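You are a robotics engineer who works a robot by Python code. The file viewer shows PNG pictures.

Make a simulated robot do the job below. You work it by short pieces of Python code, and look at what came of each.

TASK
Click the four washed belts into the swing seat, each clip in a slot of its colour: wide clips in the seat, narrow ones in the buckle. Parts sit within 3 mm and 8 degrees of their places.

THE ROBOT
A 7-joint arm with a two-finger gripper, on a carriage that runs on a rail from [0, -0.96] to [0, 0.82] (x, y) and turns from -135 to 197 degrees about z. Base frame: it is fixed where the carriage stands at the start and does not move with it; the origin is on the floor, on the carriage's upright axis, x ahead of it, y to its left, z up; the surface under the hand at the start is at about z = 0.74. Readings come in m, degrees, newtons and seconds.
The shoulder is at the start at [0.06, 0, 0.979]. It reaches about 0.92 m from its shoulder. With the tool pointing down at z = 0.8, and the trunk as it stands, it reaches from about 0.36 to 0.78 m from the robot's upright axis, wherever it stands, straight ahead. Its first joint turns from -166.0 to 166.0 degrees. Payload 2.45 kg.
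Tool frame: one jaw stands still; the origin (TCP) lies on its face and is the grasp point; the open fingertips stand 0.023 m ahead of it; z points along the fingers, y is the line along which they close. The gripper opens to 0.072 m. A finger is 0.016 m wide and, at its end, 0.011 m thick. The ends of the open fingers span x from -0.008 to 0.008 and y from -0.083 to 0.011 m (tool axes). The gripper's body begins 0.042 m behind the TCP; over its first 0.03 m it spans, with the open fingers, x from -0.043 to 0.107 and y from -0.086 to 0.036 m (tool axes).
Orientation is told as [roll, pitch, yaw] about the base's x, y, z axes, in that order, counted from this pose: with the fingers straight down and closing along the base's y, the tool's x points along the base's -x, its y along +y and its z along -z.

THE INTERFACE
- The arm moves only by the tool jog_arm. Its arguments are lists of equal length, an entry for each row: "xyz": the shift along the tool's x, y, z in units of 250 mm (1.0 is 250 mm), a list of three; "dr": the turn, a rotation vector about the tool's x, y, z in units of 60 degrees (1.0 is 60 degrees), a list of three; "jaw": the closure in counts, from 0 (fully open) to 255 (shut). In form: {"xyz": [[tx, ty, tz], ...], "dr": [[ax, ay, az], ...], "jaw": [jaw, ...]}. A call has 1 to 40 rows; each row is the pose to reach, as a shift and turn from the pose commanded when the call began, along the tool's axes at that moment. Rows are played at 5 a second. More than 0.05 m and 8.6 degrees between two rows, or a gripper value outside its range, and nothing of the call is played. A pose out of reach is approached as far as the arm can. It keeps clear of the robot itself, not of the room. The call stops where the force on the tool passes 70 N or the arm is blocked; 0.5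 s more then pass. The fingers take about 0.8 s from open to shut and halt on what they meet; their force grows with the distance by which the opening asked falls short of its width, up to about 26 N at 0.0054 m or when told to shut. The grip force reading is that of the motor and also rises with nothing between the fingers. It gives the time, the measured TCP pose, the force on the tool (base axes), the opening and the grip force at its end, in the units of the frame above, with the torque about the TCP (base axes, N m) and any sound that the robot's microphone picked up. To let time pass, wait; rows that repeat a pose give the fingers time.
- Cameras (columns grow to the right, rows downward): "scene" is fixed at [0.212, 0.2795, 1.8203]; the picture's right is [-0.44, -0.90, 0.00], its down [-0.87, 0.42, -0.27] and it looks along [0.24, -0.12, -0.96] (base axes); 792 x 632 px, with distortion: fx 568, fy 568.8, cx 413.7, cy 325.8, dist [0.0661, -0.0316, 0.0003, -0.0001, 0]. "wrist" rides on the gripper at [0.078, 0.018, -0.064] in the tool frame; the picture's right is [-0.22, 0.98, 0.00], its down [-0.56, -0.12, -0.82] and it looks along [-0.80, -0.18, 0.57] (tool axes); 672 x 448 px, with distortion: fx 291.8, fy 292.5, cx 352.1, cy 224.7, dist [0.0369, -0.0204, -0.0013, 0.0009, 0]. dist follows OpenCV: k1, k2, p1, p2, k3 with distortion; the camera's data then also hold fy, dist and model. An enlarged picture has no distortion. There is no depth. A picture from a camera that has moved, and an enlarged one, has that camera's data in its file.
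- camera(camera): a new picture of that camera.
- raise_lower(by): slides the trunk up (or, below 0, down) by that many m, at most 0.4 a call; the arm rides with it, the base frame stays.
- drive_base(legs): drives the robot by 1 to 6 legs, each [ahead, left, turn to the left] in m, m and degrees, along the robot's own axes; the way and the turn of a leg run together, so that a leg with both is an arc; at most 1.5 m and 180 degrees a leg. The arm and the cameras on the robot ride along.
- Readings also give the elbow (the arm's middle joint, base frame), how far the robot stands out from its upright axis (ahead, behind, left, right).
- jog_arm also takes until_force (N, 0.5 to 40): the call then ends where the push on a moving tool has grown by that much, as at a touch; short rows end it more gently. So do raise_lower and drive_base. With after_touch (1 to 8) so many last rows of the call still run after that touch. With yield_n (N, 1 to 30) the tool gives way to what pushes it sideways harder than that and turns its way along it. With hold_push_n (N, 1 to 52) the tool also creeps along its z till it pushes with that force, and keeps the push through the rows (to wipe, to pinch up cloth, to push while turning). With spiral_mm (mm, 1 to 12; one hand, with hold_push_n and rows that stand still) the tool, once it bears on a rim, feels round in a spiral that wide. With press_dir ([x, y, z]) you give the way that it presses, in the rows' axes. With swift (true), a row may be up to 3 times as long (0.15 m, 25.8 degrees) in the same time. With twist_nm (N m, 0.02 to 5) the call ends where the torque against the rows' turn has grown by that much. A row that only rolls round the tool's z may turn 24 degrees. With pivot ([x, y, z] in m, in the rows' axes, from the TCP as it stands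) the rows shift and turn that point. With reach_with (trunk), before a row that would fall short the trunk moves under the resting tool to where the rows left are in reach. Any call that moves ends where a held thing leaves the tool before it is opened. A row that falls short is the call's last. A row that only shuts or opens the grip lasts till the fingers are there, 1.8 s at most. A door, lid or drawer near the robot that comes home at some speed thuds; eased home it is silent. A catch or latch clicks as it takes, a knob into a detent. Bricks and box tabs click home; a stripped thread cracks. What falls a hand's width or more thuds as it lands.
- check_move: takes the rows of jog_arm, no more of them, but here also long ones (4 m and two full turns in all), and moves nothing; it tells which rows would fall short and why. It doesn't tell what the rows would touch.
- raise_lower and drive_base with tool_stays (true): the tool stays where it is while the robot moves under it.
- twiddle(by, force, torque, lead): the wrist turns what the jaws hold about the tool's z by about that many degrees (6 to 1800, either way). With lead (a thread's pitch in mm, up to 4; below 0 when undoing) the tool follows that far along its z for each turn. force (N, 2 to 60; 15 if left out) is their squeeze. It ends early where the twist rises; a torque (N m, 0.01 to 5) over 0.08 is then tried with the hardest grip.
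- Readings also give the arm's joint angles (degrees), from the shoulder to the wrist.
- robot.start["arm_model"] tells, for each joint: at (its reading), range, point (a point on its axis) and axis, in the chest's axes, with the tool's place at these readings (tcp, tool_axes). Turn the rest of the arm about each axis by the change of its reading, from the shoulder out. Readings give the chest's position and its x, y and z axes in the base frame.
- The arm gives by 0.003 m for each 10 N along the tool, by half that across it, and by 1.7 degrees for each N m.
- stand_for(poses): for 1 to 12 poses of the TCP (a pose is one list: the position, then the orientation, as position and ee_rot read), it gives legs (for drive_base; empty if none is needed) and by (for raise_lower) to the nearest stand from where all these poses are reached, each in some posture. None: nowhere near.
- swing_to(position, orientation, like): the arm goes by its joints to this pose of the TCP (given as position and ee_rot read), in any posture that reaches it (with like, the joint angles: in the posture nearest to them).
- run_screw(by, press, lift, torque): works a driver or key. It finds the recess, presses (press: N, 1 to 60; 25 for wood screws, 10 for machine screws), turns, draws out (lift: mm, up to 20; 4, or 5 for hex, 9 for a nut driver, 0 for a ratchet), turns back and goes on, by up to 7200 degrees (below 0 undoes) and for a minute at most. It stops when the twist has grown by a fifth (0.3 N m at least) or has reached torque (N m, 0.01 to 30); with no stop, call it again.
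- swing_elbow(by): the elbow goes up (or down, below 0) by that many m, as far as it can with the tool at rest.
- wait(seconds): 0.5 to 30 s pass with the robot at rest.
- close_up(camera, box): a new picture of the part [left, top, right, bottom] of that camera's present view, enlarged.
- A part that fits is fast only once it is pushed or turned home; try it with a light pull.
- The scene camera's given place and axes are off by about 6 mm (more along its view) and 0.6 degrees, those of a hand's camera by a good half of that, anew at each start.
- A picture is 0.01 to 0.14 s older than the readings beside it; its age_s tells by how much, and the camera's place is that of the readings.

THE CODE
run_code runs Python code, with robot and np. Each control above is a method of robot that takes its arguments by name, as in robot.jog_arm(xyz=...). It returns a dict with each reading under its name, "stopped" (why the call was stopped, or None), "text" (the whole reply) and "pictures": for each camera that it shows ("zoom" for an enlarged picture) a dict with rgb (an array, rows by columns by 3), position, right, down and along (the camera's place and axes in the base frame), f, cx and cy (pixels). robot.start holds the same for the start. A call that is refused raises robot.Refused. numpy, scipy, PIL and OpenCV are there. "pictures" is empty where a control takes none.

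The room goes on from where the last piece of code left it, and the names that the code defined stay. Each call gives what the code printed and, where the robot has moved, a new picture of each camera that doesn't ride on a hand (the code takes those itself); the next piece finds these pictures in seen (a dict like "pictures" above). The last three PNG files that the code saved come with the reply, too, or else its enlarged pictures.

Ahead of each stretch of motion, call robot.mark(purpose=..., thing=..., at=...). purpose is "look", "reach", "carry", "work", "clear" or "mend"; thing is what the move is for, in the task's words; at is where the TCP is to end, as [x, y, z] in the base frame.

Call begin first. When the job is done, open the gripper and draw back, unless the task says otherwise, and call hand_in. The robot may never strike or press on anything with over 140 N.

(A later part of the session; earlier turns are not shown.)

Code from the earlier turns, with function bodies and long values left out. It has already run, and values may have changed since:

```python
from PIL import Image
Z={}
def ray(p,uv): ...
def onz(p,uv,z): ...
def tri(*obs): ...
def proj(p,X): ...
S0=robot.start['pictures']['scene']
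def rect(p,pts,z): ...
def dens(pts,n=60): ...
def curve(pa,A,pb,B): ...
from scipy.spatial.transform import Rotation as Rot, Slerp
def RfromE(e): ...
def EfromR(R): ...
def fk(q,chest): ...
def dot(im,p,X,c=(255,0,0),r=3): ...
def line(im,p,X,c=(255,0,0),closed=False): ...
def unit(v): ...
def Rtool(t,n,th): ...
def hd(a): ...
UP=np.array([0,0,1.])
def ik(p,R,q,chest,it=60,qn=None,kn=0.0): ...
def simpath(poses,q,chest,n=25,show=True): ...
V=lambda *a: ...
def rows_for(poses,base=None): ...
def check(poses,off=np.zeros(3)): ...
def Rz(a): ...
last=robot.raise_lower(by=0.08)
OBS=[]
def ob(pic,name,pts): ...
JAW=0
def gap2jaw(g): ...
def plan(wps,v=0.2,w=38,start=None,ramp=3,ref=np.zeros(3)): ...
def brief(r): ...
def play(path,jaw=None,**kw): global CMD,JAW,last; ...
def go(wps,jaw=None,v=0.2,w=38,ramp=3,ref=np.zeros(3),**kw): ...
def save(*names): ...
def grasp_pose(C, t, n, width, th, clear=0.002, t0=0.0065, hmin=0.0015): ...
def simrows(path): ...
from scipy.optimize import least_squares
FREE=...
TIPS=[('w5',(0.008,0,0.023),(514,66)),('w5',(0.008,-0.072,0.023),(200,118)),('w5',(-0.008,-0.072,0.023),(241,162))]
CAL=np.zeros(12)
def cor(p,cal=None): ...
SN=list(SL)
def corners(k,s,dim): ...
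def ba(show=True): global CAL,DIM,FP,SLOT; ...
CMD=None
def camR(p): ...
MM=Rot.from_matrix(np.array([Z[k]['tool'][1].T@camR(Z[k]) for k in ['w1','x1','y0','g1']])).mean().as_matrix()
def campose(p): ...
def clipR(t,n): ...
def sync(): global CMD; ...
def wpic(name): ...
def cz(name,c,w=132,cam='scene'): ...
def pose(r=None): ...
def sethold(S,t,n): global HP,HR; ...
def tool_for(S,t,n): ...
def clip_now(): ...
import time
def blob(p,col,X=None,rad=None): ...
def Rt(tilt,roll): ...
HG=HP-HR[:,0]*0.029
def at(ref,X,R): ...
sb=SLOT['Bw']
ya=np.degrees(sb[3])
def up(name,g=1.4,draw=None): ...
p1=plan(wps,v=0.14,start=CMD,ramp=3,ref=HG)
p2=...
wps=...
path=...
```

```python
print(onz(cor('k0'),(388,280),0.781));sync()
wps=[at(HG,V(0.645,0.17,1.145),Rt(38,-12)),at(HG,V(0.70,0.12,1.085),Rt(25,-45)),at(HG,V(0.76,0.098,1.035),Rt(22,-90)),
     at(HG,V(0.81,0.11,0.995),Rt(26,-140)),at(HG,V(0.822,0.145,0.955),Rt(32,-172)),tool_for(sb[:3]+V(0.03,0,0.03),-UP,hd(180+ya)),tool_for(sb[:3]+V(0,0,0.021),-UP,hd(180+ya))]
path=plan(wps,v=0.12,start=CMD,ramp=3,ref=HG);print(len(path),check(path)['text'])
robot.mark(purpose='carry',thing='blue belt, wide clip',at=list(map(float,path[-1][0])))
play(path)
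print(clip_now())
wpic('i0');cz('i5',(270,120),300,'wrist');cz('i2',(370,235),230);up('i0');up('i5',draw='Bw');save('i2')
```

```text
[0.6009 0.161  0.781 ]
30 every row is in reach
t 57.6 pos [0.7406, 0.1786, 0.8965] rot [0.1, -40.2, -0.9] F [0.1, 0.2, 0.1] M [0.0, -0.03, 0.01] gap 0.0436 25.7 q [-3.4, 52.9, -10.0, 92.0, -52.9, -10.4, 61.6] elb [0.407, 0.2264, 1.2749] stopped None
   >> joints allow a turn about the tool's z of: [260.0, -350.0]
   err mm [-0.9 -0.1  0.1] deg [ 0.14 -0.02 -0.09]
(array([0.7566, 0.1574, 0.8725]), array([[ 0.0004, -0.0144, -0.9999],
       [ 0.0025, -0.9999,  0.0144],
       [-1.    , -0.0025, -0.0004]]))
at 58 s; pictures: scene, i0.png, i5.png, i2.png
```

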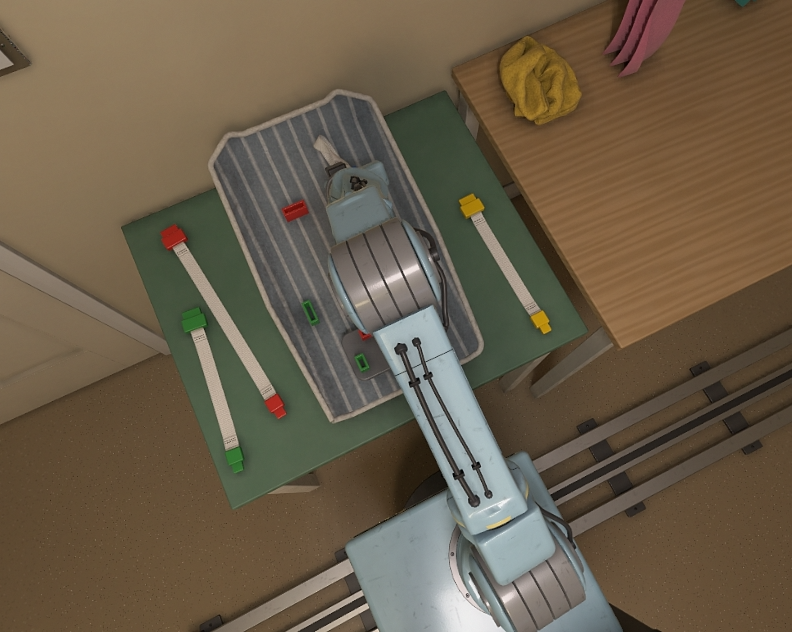

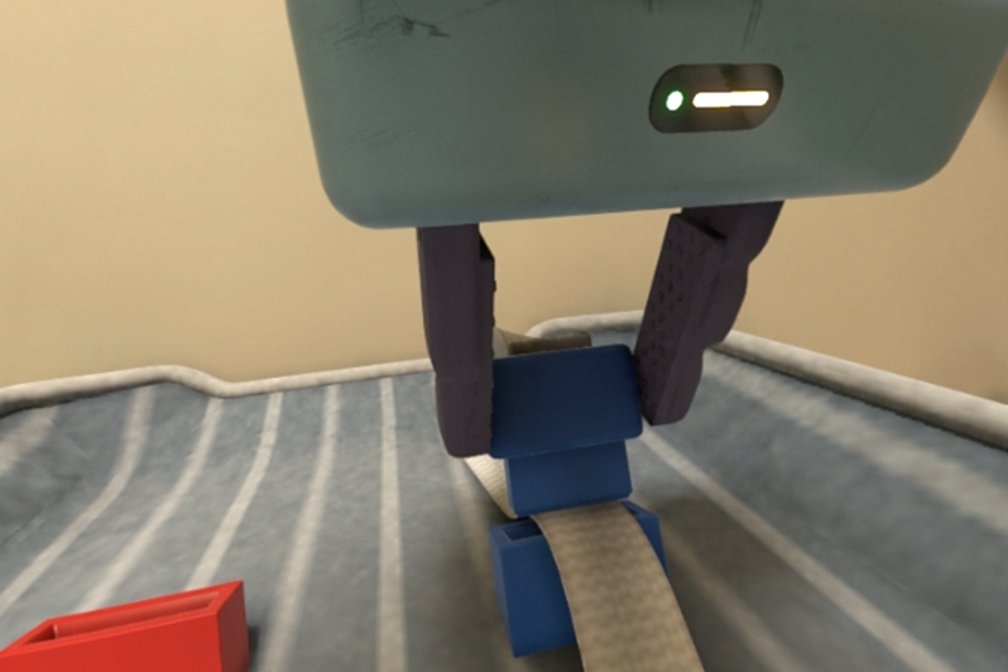

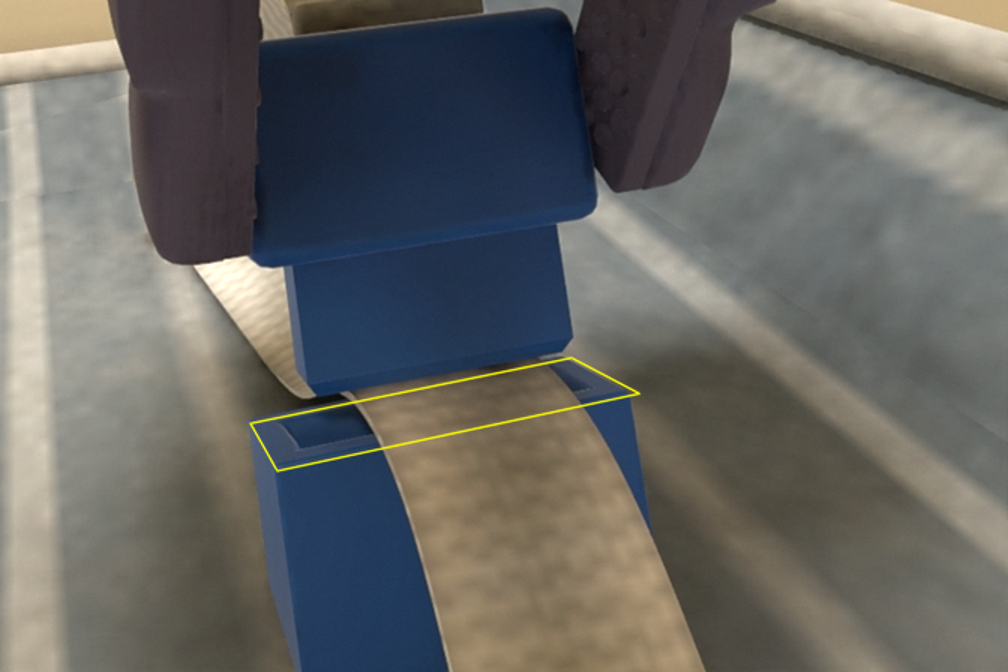

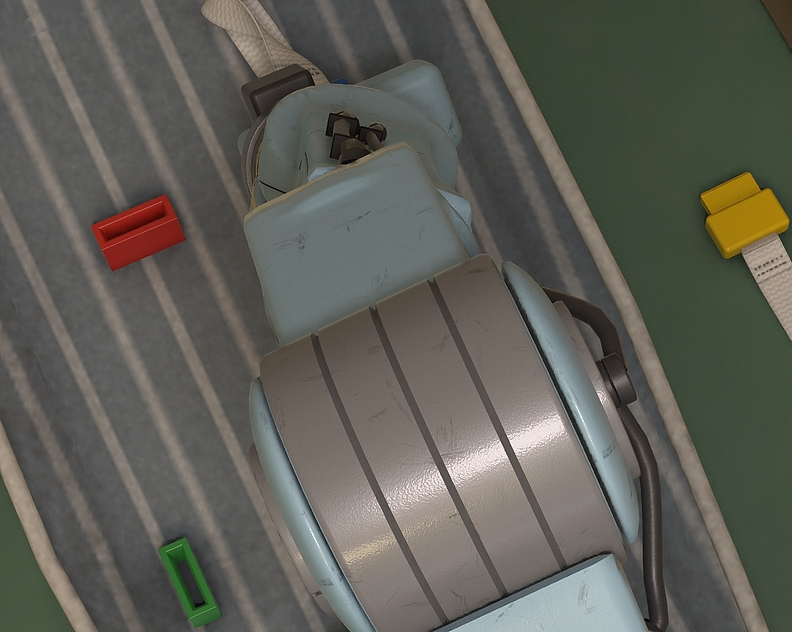

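```python
sync();nB=hd(180+ya)
path=plan([tool_for(V(0.771,0.19,0.871),-UP,nB),tool_for(V(0.775,0.193,0.859),-UP,nB),tool_for(V(0.775,0.18,0.8565),-UP,nB),tool_for(V(0.775,0.14,0.8565),-UP,nB)],v=0.05,start=CMD,ramp=1,ref=HP)
robot.mark(purpose='mend',thing='blue belt lying over its seat slot',at=list(map(float,path[-1][0])))
play(path)
wpic('i0');cz('i2',(370,215),230);up('i0');save('i2')
```

```text
t 60.4 pos [0.7599, 0.1618, 0.8798] rot [0.1, -40.2, -0.8] F [-0.4, 0.0, 0.1] M [-0.02, -0.01, -0.01] gap 0.0436 25.8 q [2.0, 56.2, -4.3, 86.8, -56.2, -7.1, 59.1] elb [0.4206, 0.1931, 1.256] stopped None
   >> joints allow a turn about the tool's z of: [260.0, -340.0]
   err mm [-0.2  0.7  0.2] deg [ 0.08  0.01 -0.04]
at 60 s; pictures: scene, i0.png, i2.png
```

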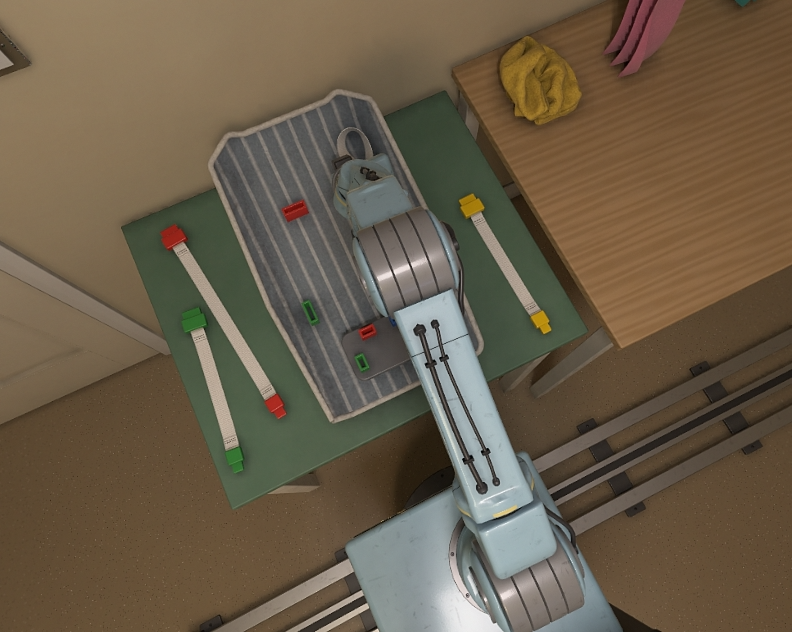

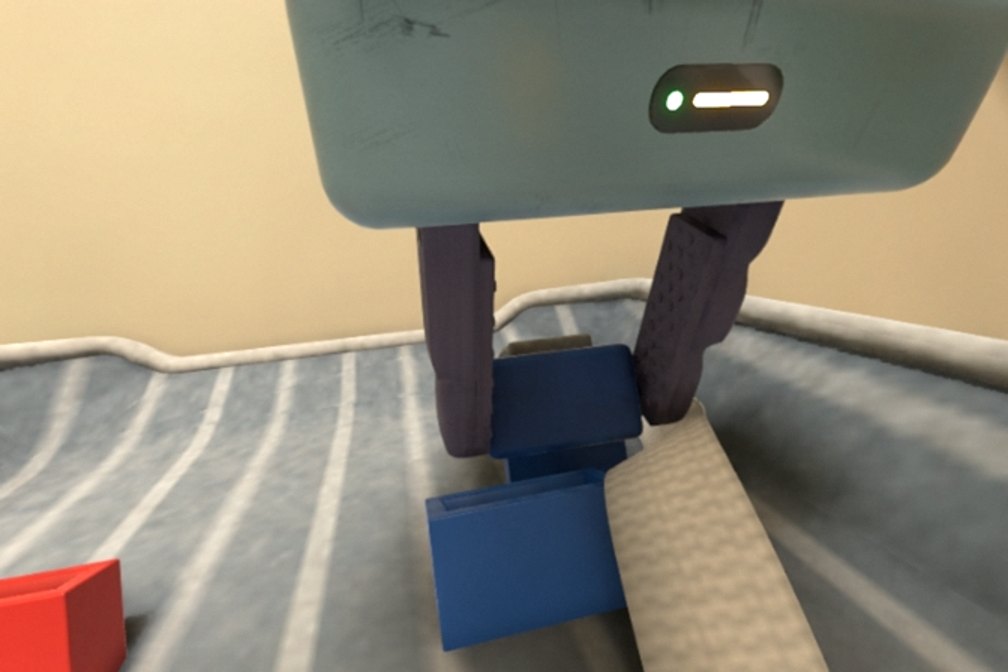

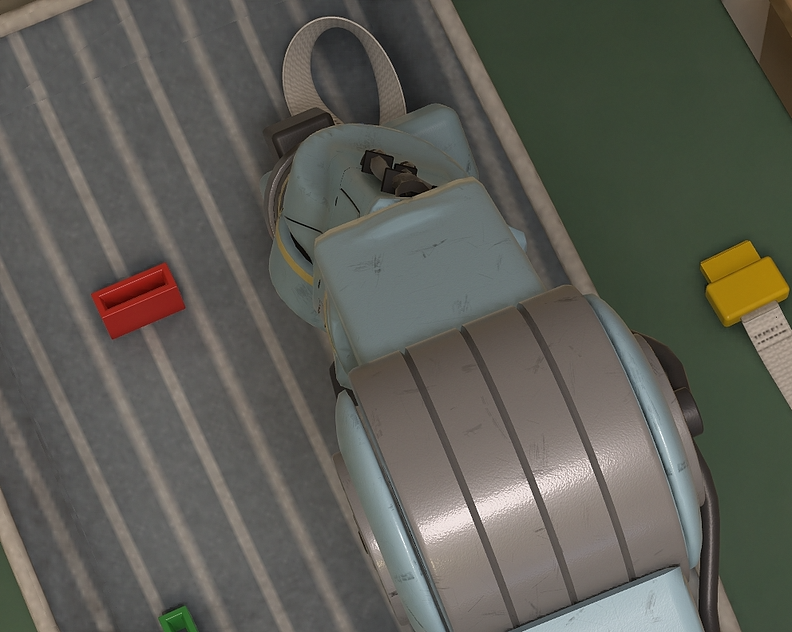

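```python
cz('i5',(265,115),220,'wrist');up('i5',1.6,draw='Bw')
```

```text
at 60 s; pictures: i5.png
```

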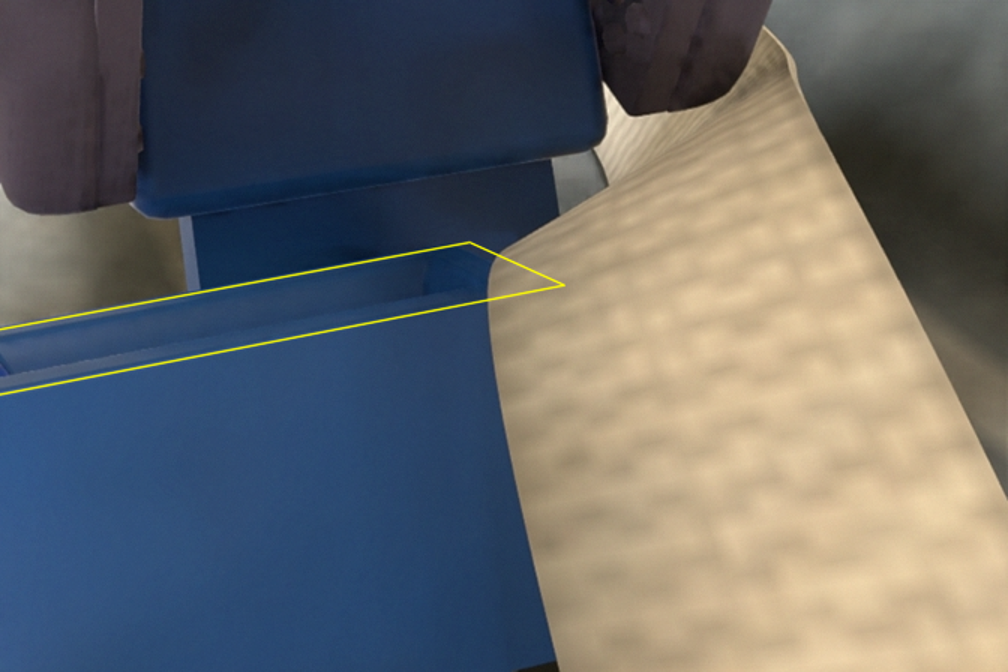

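```python
go([tool_for(V(0.774,0.126,0.856),-UP,nB)],v=0.04,ramp=1)
wpic('i0');cz('i2',(370,215),230);up('i0',draw='Bw');save('i2')
```

```text
t 61.3 pos [0.7583, 0.147, 0.8791] rot [0.1, -40.2, -0.8] F [-0.3, -0.1, 0.4] M [0.03, 0.02, 0.0] gap 0.0436 26.1 q [4.3, 56.2, -2.8, 86.7, -57.6, -7.0, 58.6] elb [0.4158, 0.187, 1.2552] stopped None
   >> joints allow a turn about the tool's z of: [260.0, -340.0]
   err mm [-0.9 -1.2 -0.2] deg [ 0.05  0.11 -0.12]
at 62 s; pictures: scene, i0.png, i2.png
```

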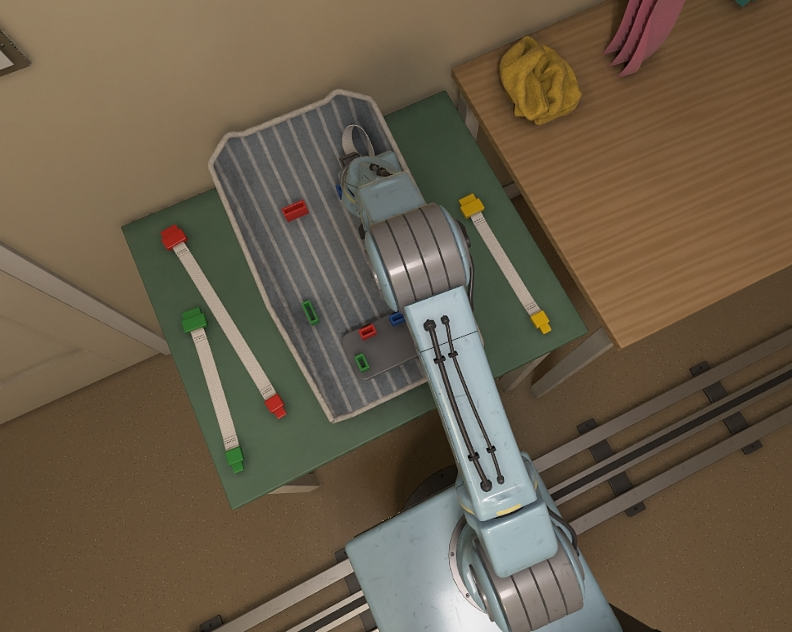

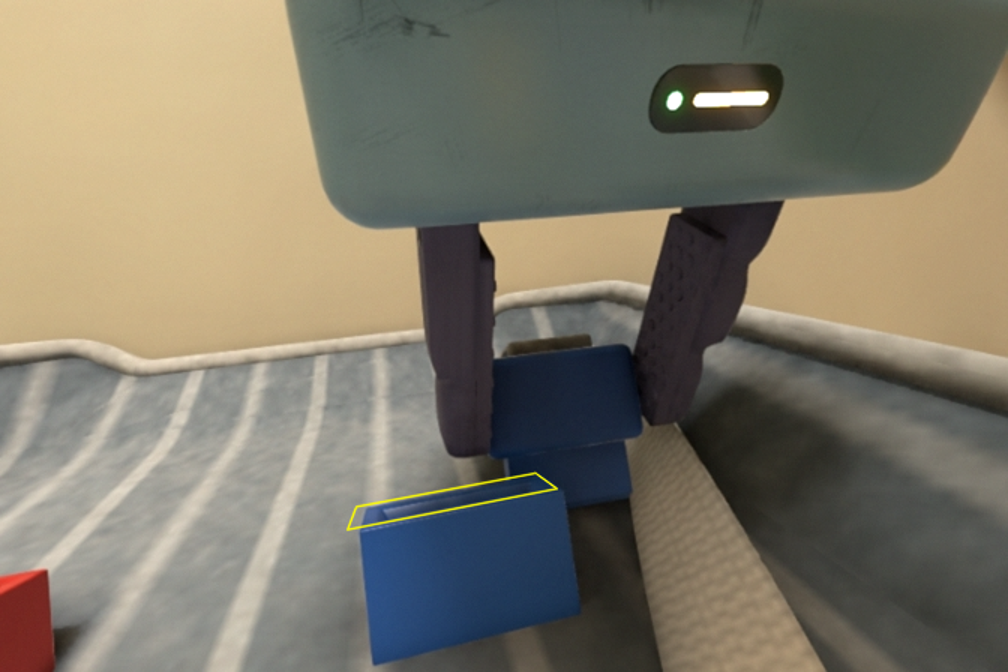

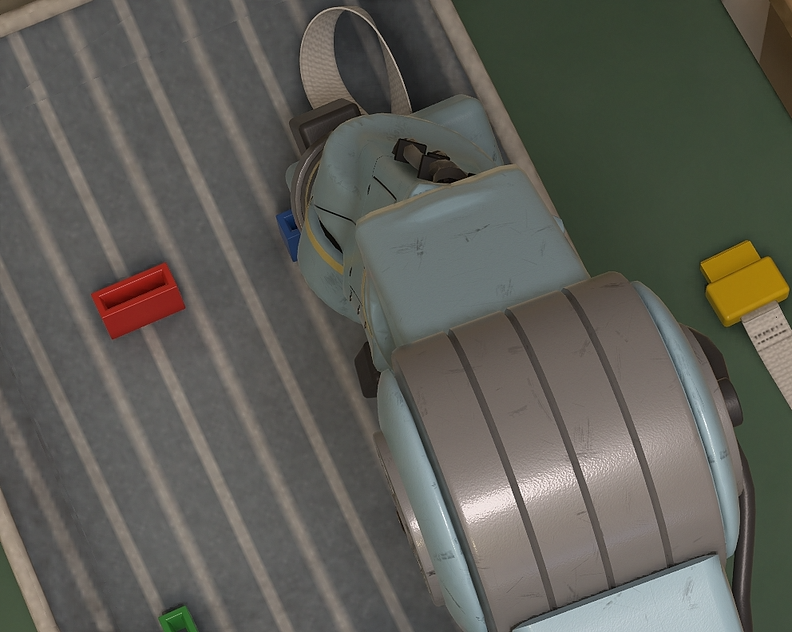

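```python
PV=0.0006**2;RV=0.06**2
CMD=(CMD[0]+V(-0.0004,-0.0002,-0.0002),CMD[1])
def meas():
    p,R=campose(robot.camera(camera='wrist')['pictures']['wrist'])
    return (p+np.array(last['position']))/2,Rot.from_matrix(np.array([R,RfromE(last['ee_rot'])])).mean().as_matrix()
EST=CMD
def pose(r=None): return EST
def fixpic(p):
    t,R=EST;C=R@MM;p['position']=t+R@V(0.078,0.018,-0.064);p['right'],p['down'],p['along']=C.T;p['tool']=(t,R);return p
def wpic(name):
    Z[name]=fixpic(robot.camera(camera='wrist')['pictures']['wrist']);return Z[name]
def cz(name,c,w=132,cam='scene'):
    W,H=(792,632) if cam=='scene' else (672,448)
    if len(c)==3: c=proj(cor(S0 if cam=='scene' else wpic('_')),np.array(c))[0]
    h=w*H/W
    x0=float(np.clip(c[0]-w/2,0,W-w));y0=float(np.clip(c[1]-h/2,0,H-h))
    Z[name]=robot.close_up(camera=cam,box=[x0,y0,min(W,x0+w),min(H,y0+h)])['pictures']['zoom']
    if cam=='wrist': fixpic(Z[name])
    return Z[name]
def play(path,jaw=None,contact=False,**kw):
    global last,JAW,CMD,PV,RV,EST
    n=len(path)
    if jaw is None: js=[JAW]*n
    elif np.isscalar(jaw): js=[int(jaw)]*n
    else: js=[int(j) for j in jaw]
    for i in range(0,n,40):
        pc,Rc=CMD
        xyz,dr=rows_for(path[i:i+40],CMD)
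        last=robot.jog_arm(xyz=xyz,dr=dr,jaw=js[i:i+40],**kw);JAW=js[i:i+40][-1]
        brief(last)
        p,R=meas();pe,Re=path[i:i+40][-1];rv=Rot.from_matrix(R@Re.T).as_rotvec()
        print('   err mm',((p-pe)*1000).round(1),'deg',np.degrees(rv).round(2))
        if last['stopped'] or kw.get('hold_push_n') or kw.get('yield_n'):
            CMD=EST=(p,R);PV=0.002**2;RV=0.2**2
            if last['stopped']: break
        elif contact: CMD=(pe,Re);EST=(p,R)
        else:
            PV+=0.0002**2+(0.002*np.linalg.norm(pe-pc))**2;RV+=0.04**2
            K=PV/(PV+0.00065**2);Kr=RV/(RV+0.08**2);PV*=1-K;RV*=1-Kr
            CMD=EST=(pe+K*(p-pe),Rot.from_rotvec(Kr*rv).as_matrix()@Re)
    return last
path=plan([tool_for(V(0.774,0.145,0.862),-UP,nB),tool_for(V(0.771,0.156,0.871),-UP,nB),tool_for(sb[:3]+V(0,-0.0005,0.02),-UP,nB)],v=0.05,start=CMD,ramp=1,ref=HP)
robot.mark(purpose='carry',thing='blue belt, wide clip',at=list(map(float,path[-1][0])))
play(path)
cz('i5',(285,115),200,'wrist');up('i5',1.6,draw='Bw');Image.fromarray(np.clip(Z['i5']['rgb']*1.8,0,255).astype(np.uint8)).save('raw.png');print(clip_now()[0])
```

```text
t 63.2 pos [0.7431, 0.1799, 0.895] rot [0.1, -40.2, -0.8] F [0.7, -0.8, -0.3] M [-0.02, 0.0, -0.02] gap 0.0436 25.4 q [-3.2, 53.1, -9.7, 91.6, -54.0, -10.1, 62.2] elb [0.4067, 0.2235, 1.2739] stopped None
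   >> joints allow a turn about the tool's z of: [260.0, -350.0]
   err mm [ 0.6  0.5 -0.9] deg [ 0.11 -0.01 -0.03]
[0.7579 0.1572 0.871 ]
at 63 s; pictures: scene, i5.png, raw.png
```

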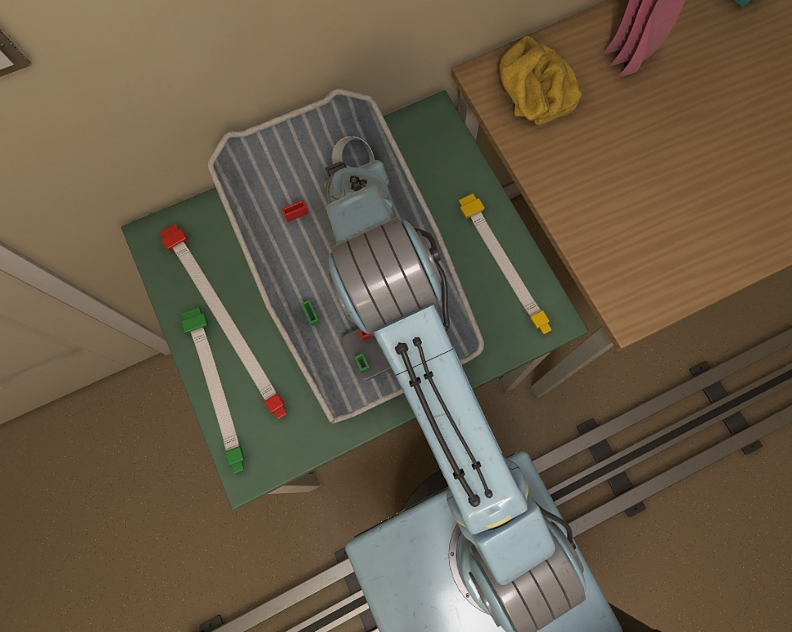

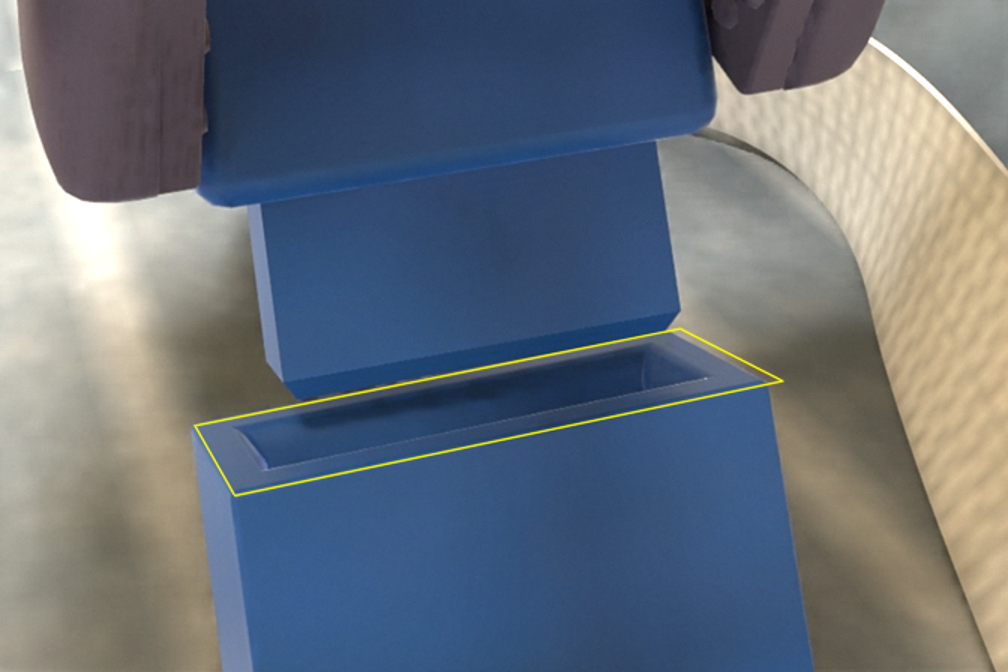

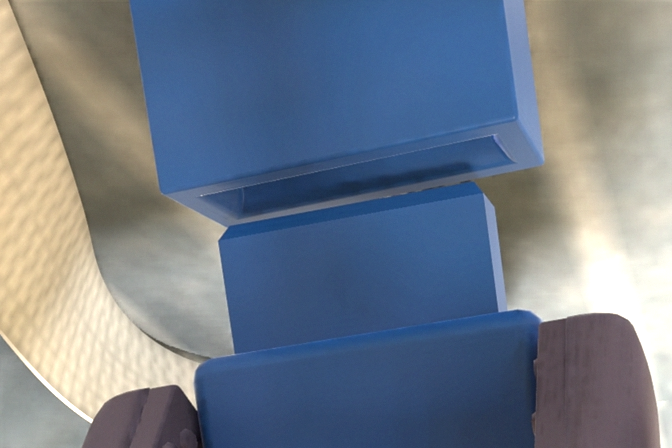

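```python
def fit_t(c,X,uv,x0=np.zeros(3)):
    o=least_squares(lambda d:(proj(c,X+d)-np.array(uv,float)).ravel(),x0,x_scale=0.001);return o.x,np.sqrt(np.mean(o.fun**2))
c=cor('i5')
print('slot shift',fit_t(c,corners('Bw',SLOT['Bw'],DIM),[(545,163),(226,227),(160,193),(518,119)]))
S,CR=clip_now()
for wd in (0.033,0.034):
    print('tongue shift',wd,fit_t(c,S+np.array([[0.0135,wd/2,0.003],[0.0135,-wd/2,0.003],[0.0135,-wd/2,-0.003]])@CR.T,[(218,240),(483,194),(495,209)]))
def press(dz,step=0.003,f=25,lat=np.zeros(3)):
    p,R=CMD;n=max(1,int(np.ceil(abs(dz)/step)))
    path=[(p+lat*min(1,(i+1)/1)-UP*dz*(i+1)/n,R) for i in range(n)]
    r=play(path+[path[-1]]*2,contact=True,until_force=f);print('shoulder',clip_now()[0]);return r
robot.mark(purpose='work',thing='blue belt, wide clip into the seat',at=list(map(float,CMD[0]-UP*0.02)))
press(0.0225)
cz('i5',(285,135),220,'wrist');up('i5',1.6)
```

```text
slot shift (array([ 0.0024, -0.    , -0.0007]), np.float64(0.5584298890751695))
tongue shift 0.033 (array([-0.0006,  0.0001, -0.0004]), np.float64(1.9778337516140208))
tongue shift 0.034 (array([ 0.0028, -0.0011, -0.0015]), np.float64(2.0652304877307968))
t 65.3 pos [0.7438, 0.179, 0.876] rot [-0.7, -40.4, -0.1] F [-0.2, 1.4, 5.6] M [-0.12, -0.05, -0.02] gap 0.0436 26.2 q [-6.0, 55.7, -13.9, 91.3, -48.8, -13.5, 61.0] elb [0.4149, 0.2348, 1.2559] stopped None
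   >> mean force: [-0.56, 1.43, 5.74]
   >> joints allow a turn about the tool's z of: [260.0, -340.0]
   >> heard: snap
   err mm [0.7 0.4 3.1] deg [-0.62 -0.19  0.19]
shoulder [0.7588 0.1574 0.8519]
at 65 s; pictures: scene, i5.png
```

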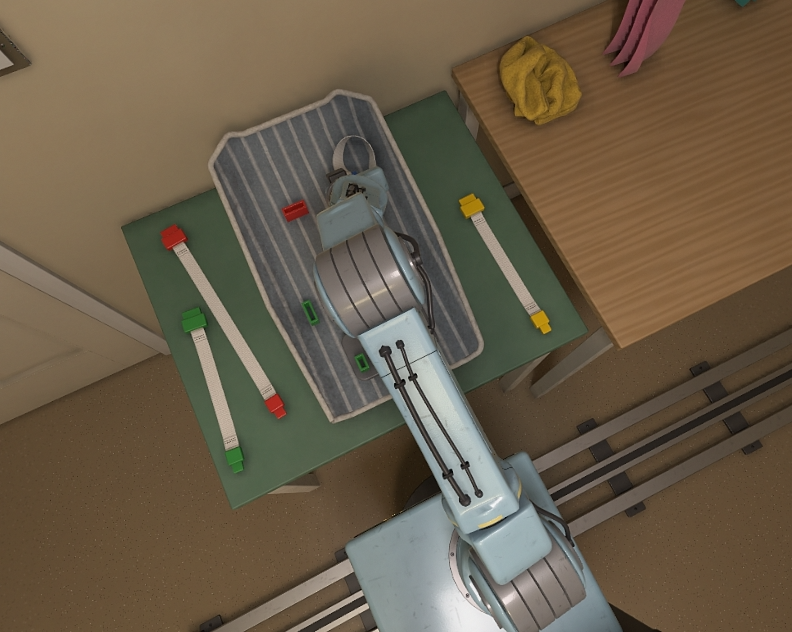

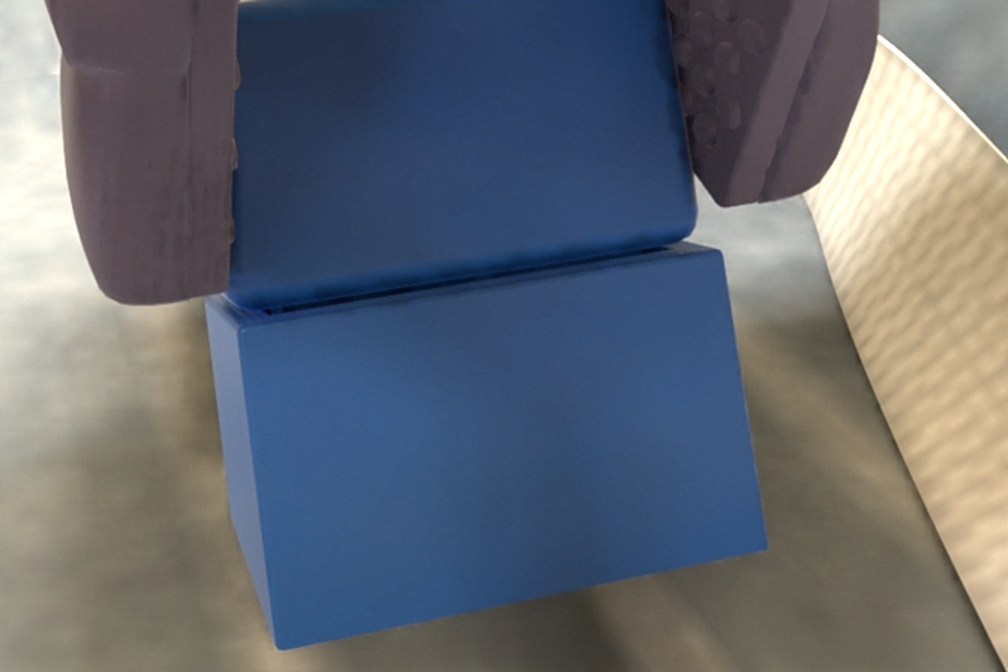

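```python
press(-0.0062,f=14)
cz('i5',(285,135),220,'wrist');up('i5',1.6)
```

```text
t 66.5 pos [0.7439, 0.179, 0.8762] rot [-0.4, -40.0, -0.3] F [0.5, 3.7, -6.0] M [-0.08, -0.12, 0.01] gap 0.0436 26.2 q [-5.5, 55.4, -13.1, 91.3, -49.5, -12.9, 61.1] elb [0.4178, 0.2378, 1.2568] stopped None
   >> mean force: [0.41, 2.71, -6.54]
   >> joints allow a turn about the tool's z of: [260.0, -340.0]
   err mm [ 1.3  0.6 -3.4] deg [-0.35  0.21  0.14]
shoulder [0.7591 0.1577 0.8514]
at 67 s; pictures: scene, i5.png
```

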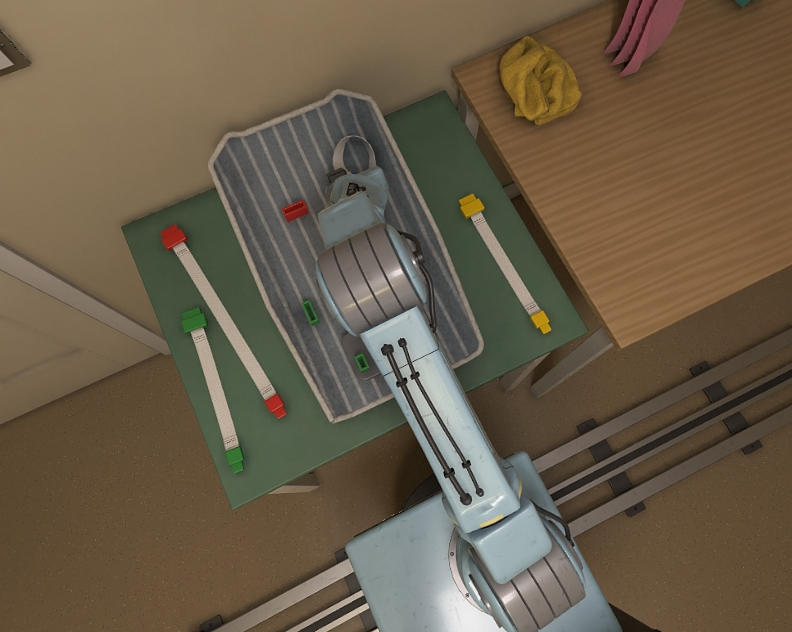

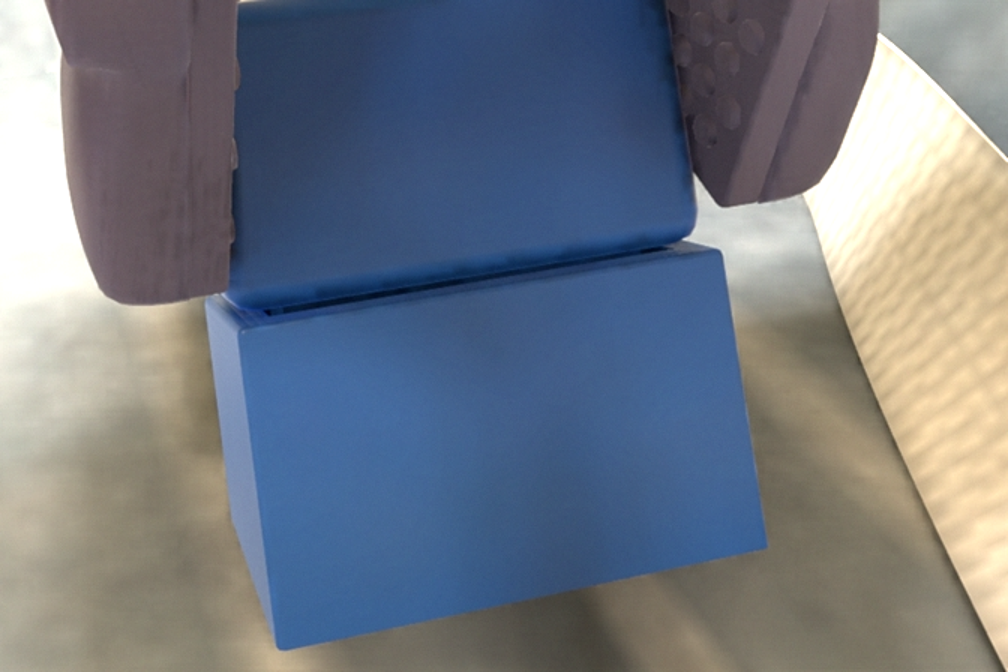

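```python
def release(gap,back=0.035,thing=''):
    p,R=CMD;pn=EST[0]
    robot.mark(purpose='clear',thing=thing,at=list(map(float,pn-R[:,2]*back+UP*0.01)))
    p1=pn+R[:,1]*0.003
    path=[(pn,R),(pn,R),(p1,R)]+plan([(p1-R[:,2]*back+UP*0.01,R)],v=0.12,start=(p1,R),ramp=1)
    play(path,[JAW]+[gap2jaw(gap)]*(len(path)-1))
release(0.054,thing='blue belt, wide clip')
path=plan([(V(0.68,0.175,0.935),Rtool(hd(180),UP,-10)),(V(0.635,0.165,0.885),Rtool(hd(170),UP,35))],start=CMD)
simrows(path);print(check(path)['text'])
```

```text
t 69.1 pos [0.7224, 0.1824, 0.912] rot [-0.6, -40.1, -0.3] F [-0.3, -0.6, -0.9] M [0.04, 0.02, -0.03] gap 0.0535 0.1 q [-5.6, 49.6, -12.5, 96.6, -50.4, -11.8, 60.3] elb [0.3935, 0.2342, 1.2912] stopped None
   >> joints allow a turn about the tool's z of: [260.0, -350.0]
   err mm [ 1.6 -0.5 -0.6] deg [-0.49  0.15 -0.01]
0 [0.719 0.182 0.914] [ -4.  49. -10.  97. -53.  -9.  61.] 0.0 [0.39 0.22 1.3 ]
4 [0.687 0.176 0.934] [ 25.  52.  36.  88. -58.  44.  20.] 0.0 [0.38 0.09 1.28]
8 [0.656 0.17  0.923] [ 22.  59.  35.  73. -54.  83.  -5.] 0.0 [0.41 0.1  1.24]
12 [0.636 0.165 0.887] [ 17.  69.  28.  58. -56. 112. -19.] 0.0 [0.44 0.11 1.17]
13 [0.635 0.165 0.885] [ 17.  70.  28.  57. -57. 114. -20.] 0.0001 [0.44 0.11 1.17]
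every row is in reach
at 69 s; pictures: scene
```

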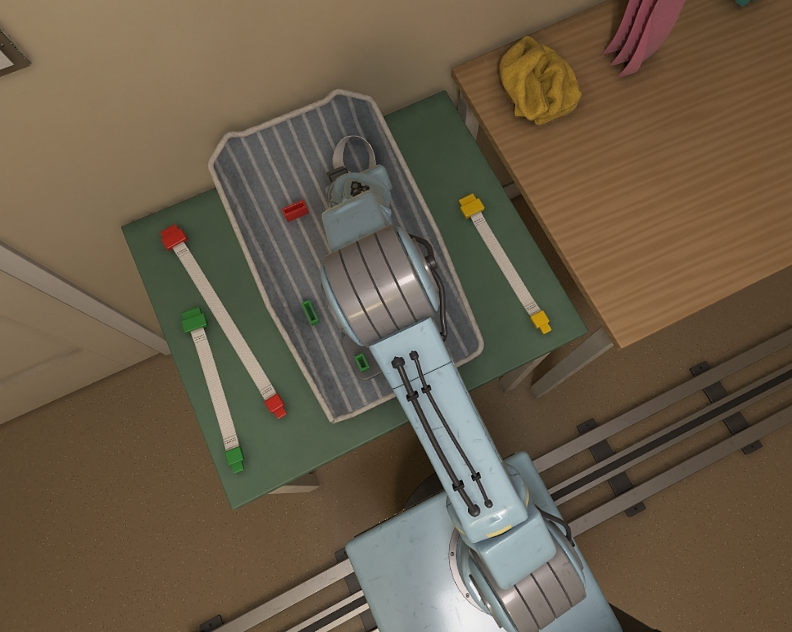

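```python
PV=0.002**2;RV=0.3**2
robot.mark(purpose='reach',thing='blue belt, narrow clip',at=[0.63,0.17,0.81])
play(path,gap2jaw(0.044))
wpic('n0');save('n0')
```

```text
t 72.4 pos [0.6356, 0.1631, 0.8841] rot [0.1, 35.0, -9.9] F [0.3, -0.4, -1.1] M [-0.05, 0.0, 0.01] gap 0.0437 0.2 q [16.0, 69.7, 26.2, 55.9, -55.5, 114.2, -21.5] elb [0.4453, 0.1178, 1.1673] stopped None
   >> joints allow a turn about the tool's z of: [270.0, -150.0]
   err mm [-0.  -1.4  0. ] deg [ 0.11 -0.08  0.05]
at 72 s; pictures: scene, n0.png
```

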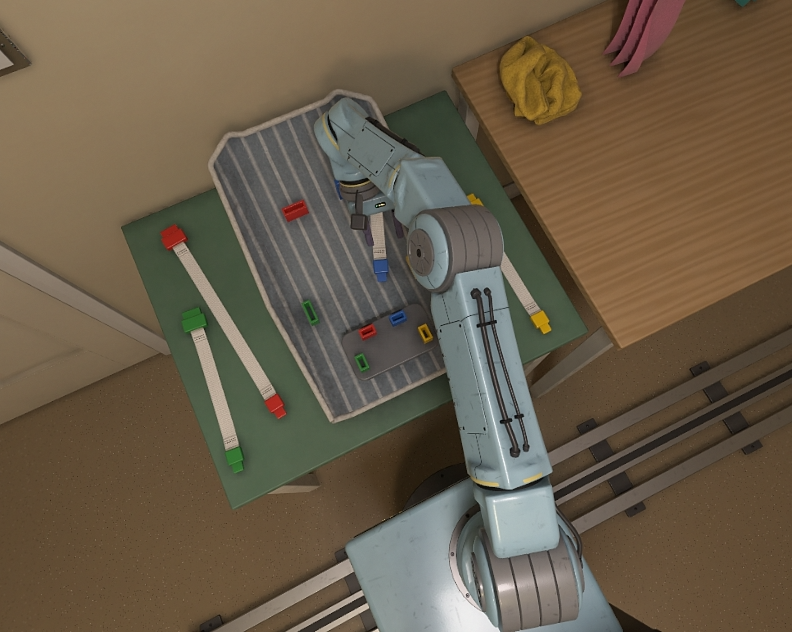

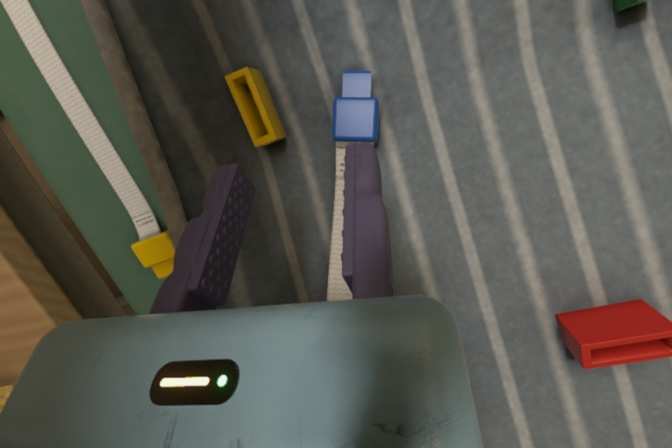

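```python
cz('n1',(356,106),130,'wrist');cz('n2',(383,265),100);cz('n3',(256,106),130,'wrist')
```

```text
at 72 s; pictures: 154_zoom.png, 155_zoom.png, 156_zoom.png
```

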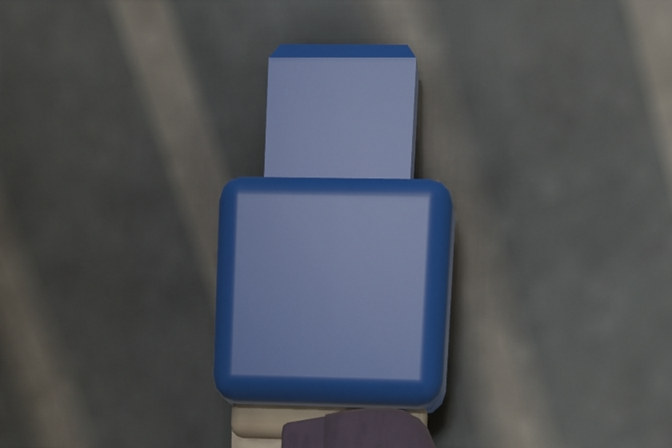

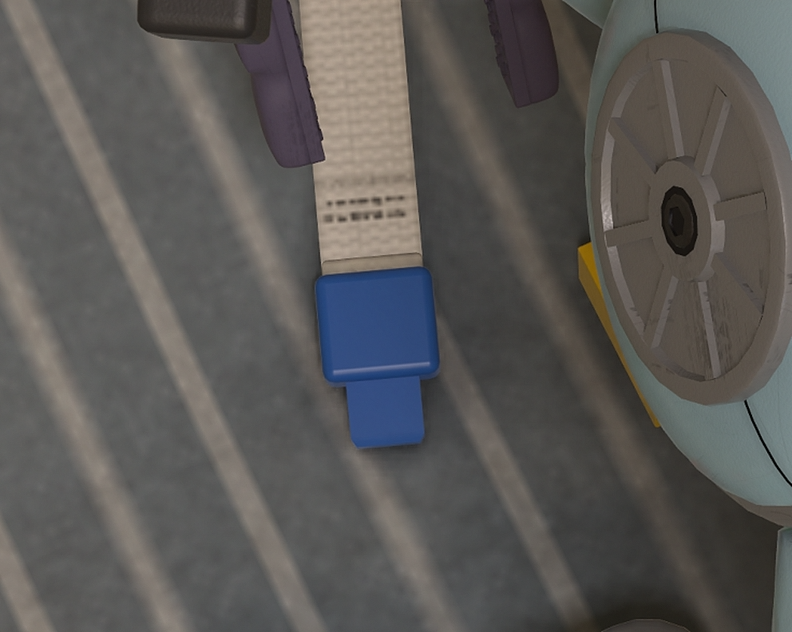

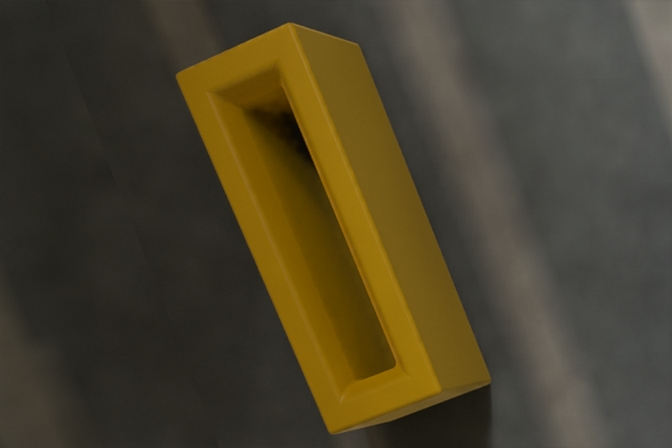

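```python
ob('n3','Yw',[(441,391),(332,434),(175,76),(290,22)])
ob('i5x','Bw',[None]*4)
def ba():
    global CAL,SLOT,DIM,FP
    names=sorted({n for _,n,_ in FREE})
    key=lambda p:tuple(np.round(Z[p]['tool'][0],4)) if 'tool' in Z[p] else None
    G=sorted({key(o[0]) for o in OBS+FREE}-{None});nf=len(names)
    x0=np.r_[CAL,DIM,np.concatenate([SLOT[k] for k in SN]),np.concatenate([tri(*[(Z[p],uv) for p,m,uv in FREE if m==n])[0] for n in names]),np.zeros(6*len(G))]
    def res(x,det=False):
        cal=x[:12];dim=x[12:15];S=x[15:47].reshape(8,4);F=x[47:47+3*nf].reshape(-1,3);N=x[47+3*nf:].reshape(-1,6);r=[];cc={}
        def e(p,X,uv,extra=0.0001,nui=True):
            if (p,nui) not in cc:
                c2=cal.copy()
                if nui and key(p): c2[:6]+=N[G.index(key(p))]
                cc[p,nui]=cor(p,c2)
            c=cc[p,nui];d=(X-c['position'])@c['along'];sg=np.hypot(1.5,c['f']*extra/d)
            return (proj(c,X)[0]-uv)/sg
        for p,k,i,uv in OBS: r.append(e(p,corners(k,S[SN.index(k)],dim)[i],uv))
        for p,n,uv in FREE: r.append(e(p,F[names.index(n)],uv,0.0005))
        for p,X,uv in TIPS: r.append(e(p,Z[p]['tool'][0]+Z[p]['tool'][1]@np.array(X),uv,0.0005,False))
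        if det: return r
        r+=[cal[0:3]/0.003,cal[3:6]/0.006,cal[6:9]/0.007,cal[9:12]/0.01,N[:,:3].ravel()/0.0008,N[:,3:].ravel()/0.0017]
        r+=[np.array([S[0,2]-S[1,2],S[2,2]-S[3,2],S[4,2]-S[5,2],S[4,2]-S[6,2],S[4,2]-S[7,2]])/0.0003,(S[1:,3]-S[0,3])/0.003]
        return np.concatenate(r)
    o=least_squares(res,x0,loss='soft_l1',x_scale=0.001,max_nfev=15);x=o.x
    sd=np.sqrt(np.diag(np.linalg.inv(o.jac.T@o.jac)))
    CAL=x[:12];DIM=x[12:15];SLOT={k:x[15+4*i:19+4*i] for i,k in enumerate(SN)};FP={n:x[47+3*i:50+3*i] for i,n in enumerate(names)}
    print('cal',CAL,'\nsd',sd[:12],'dim',DIM)
    for i,k in enumerate(SN): print(k,SLOT[k],sd[15+4*i:18+4*i])
    print(FP);r=np.array(res(x,True));print('rms',np.sqrt((r**2).mean()),'worst',[( (OBS+FREE+TIPS)[i][:3],r[i].round(1)) for i in np.argsort(-np.abs(r).max(1))[:4]])
ba()
c=cor('n1')
for z in (0.786,0.790,0.794):
    P=np.array([onz(c,q,z) for q in [(269,57),(416,57),(411,178),(265,177)]]);print(z,P.mean(0),np.linalg.norm(P[0]-P[1]),np.linalg.norm(P[2]-P[3]))
    print('   top',rect(c,[(236,193),(431,194),(421,380),(231,376)],z+0.004),'\n   outer',rect(c,[(218,177),(451,179),(442,408),(213,404)],z+0.002))
print(tri((c,(269,57)),(cor('n2'),(425,433))),tri((c,(416,57)),(cor('n2'),(350,438))))
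o,d=ray(cor('n3'),(491,382));C=corners('Yw',SLOT['Yw'],DIM)[0];print(o+d*((C-o)[:2]@d[:2])/(d[:2]@d[:2]))
```

```text
cal [ 0.0007  0.0003 -0.0007  0.0051 -0.0004 -0.0063 -0.0048  0.0079 -0.0011  0.0014 -0.0028 -0.0092] 
sd [0.0007 0.0007 0.0008 0.0024 0.0021 0.0031 0.0041 0.0037 0.0032 0.0035 0.004  0.0033] dim [0.0438 0.0273 0.0159]
Yw [ 0.5788  0.1044  0.7949 -0.0102] [0.0007 0.0007 0.0011]
Gw [ 0.5811  0.3232  0.795  -0.0046] [0.0012 0.0011 0.0011]
Bw [ 0.7583  0.1572  0.8515 -0.0126] [0.001  0.0006 0.001 ]
Rw [ 0.7594  0.2666  0.8515 -0.0108] [0.0012 0.0008 0.0011]
Bn [ 0.4843  0.1851  0.8449 -0.0107] [0.001  0.001  0.0017]
Rn [ 0.4846  0.245   0.8449 -0.0099] [0.0011 0.0011 0.0017]
Yn [ 0.4366  0.154   0.845  -0.011 ] [0.0009 0.0011 0.0017]
Gn [ 0.438   0.2773  0.8449 -0.0101] [0.0011 0.0012 0.0017]
{'bt0': array([ 0.8404, -0.0238,  0.7533]), 'bt1': array([ 0.8384, -0.0573,  0.7538]), 'yt0': array([ 0.6807, -0.0481,  0.7542]), 'yt1': array([ 0.6815, -0.0821,  0.7522])}
rms 0.7313304055439055 worst [(('s3', 'Gw', 3), array([-1.9,  3.2])), (('s2', 'Bn', 3), array([0.2, 2.7])), (('s2', 'Bn', 1), array([-0.3, -2.4])), (('s2', 'Rn', 3), array([0.2, 2.4]))]
0.786 [0.589  0.1713 0.786 ] 0.01733964245522008 0.017678029787582712
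   top (array([0.6065, 0.1642, 0.79  ]), [23.2, 21.0, 23.6, 21.0], [69.6, -21.6, -110.5, 157.4]) 
   outer (array([0.6073, 0.1638, 0.788 ]), [27.9, 26.2, 28.9, 26.4], [69.4, -20.5, -110.2, 157.4])
0.79 [0.5895 0.1716 0.79  ] 0.0169879409541546 0.01731946474633522
   top (array([0.6066, 0.1646, 0.794 ]), [22.7, 20.6, 23.1, 20.5], [69.6, -21.6, -110.5, 157.4]) 
   outer (array([0.6074, 0.1642, 0.792 ]), [27.4, 25.6, 28.3, 25.9], [69.4, -20.5, -110.2, 157.4])
0.794 [0.5899 0.1719 0.794 ] 0.016636239453089084 0.016960899705087726
   top (array([0.6067, 0.1651, 0.798 ]), [22.3, 20.1, 22.6, 20.1], [69.6, -21.6, -110.5, 157.4]) 
   outer (array([0.6075, 0.1647, 0.796 ]), [26.8, 25.1, 27.7, 25.3], [69.4, -20.5, -110.2, 157.4])
(array([0.579 , 0.1649, 0.7799]), [0.0, 0.0]) (array([0.5855, 0.1819, 0.7812]), [0.0002, 0.0002])
[0.6012 0.1121 0.7735]
at 72 s; pictures: none, as the robot has not moved
```

```python
pg,Rg=grasp_pose(V(0.6075,0.164,0.777),hd(159.3),UP,0.028,30,0.005,t0=0.003,hmin=0.002)
robot.mark(purpose='reach',thing='blue belt, narrow clip',at=list(map(float,pg)))
go([(pg-Rg[:,2]*0.03,Rg)],v=0.1,ramp=2)
cz('n4',V(0.599,0.167,0.79),150,'wrist')
```

```text
t 73.9 pos [0.6365, 0.1725, 0.8293] rot [0.0, 30.3, -20.5] F [-0.2, -0.7, 0.7] M [0.0, -0.01, 0.0] gap 0.0437 0.1 q [19.0, 72.8, 30.1, 60.8, -49.0, 97.2, -2.3] elb [0.4411, 0.0976, 1.1469] stopped None
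   >> joints allow a turn about the tool's z of: [260.0, -170.0]
   err mm [-0.8 -0.2  0.7] deg [0.1  0.27 0.25]
at 74 s; pictures: scene, 160_zoom.png
```

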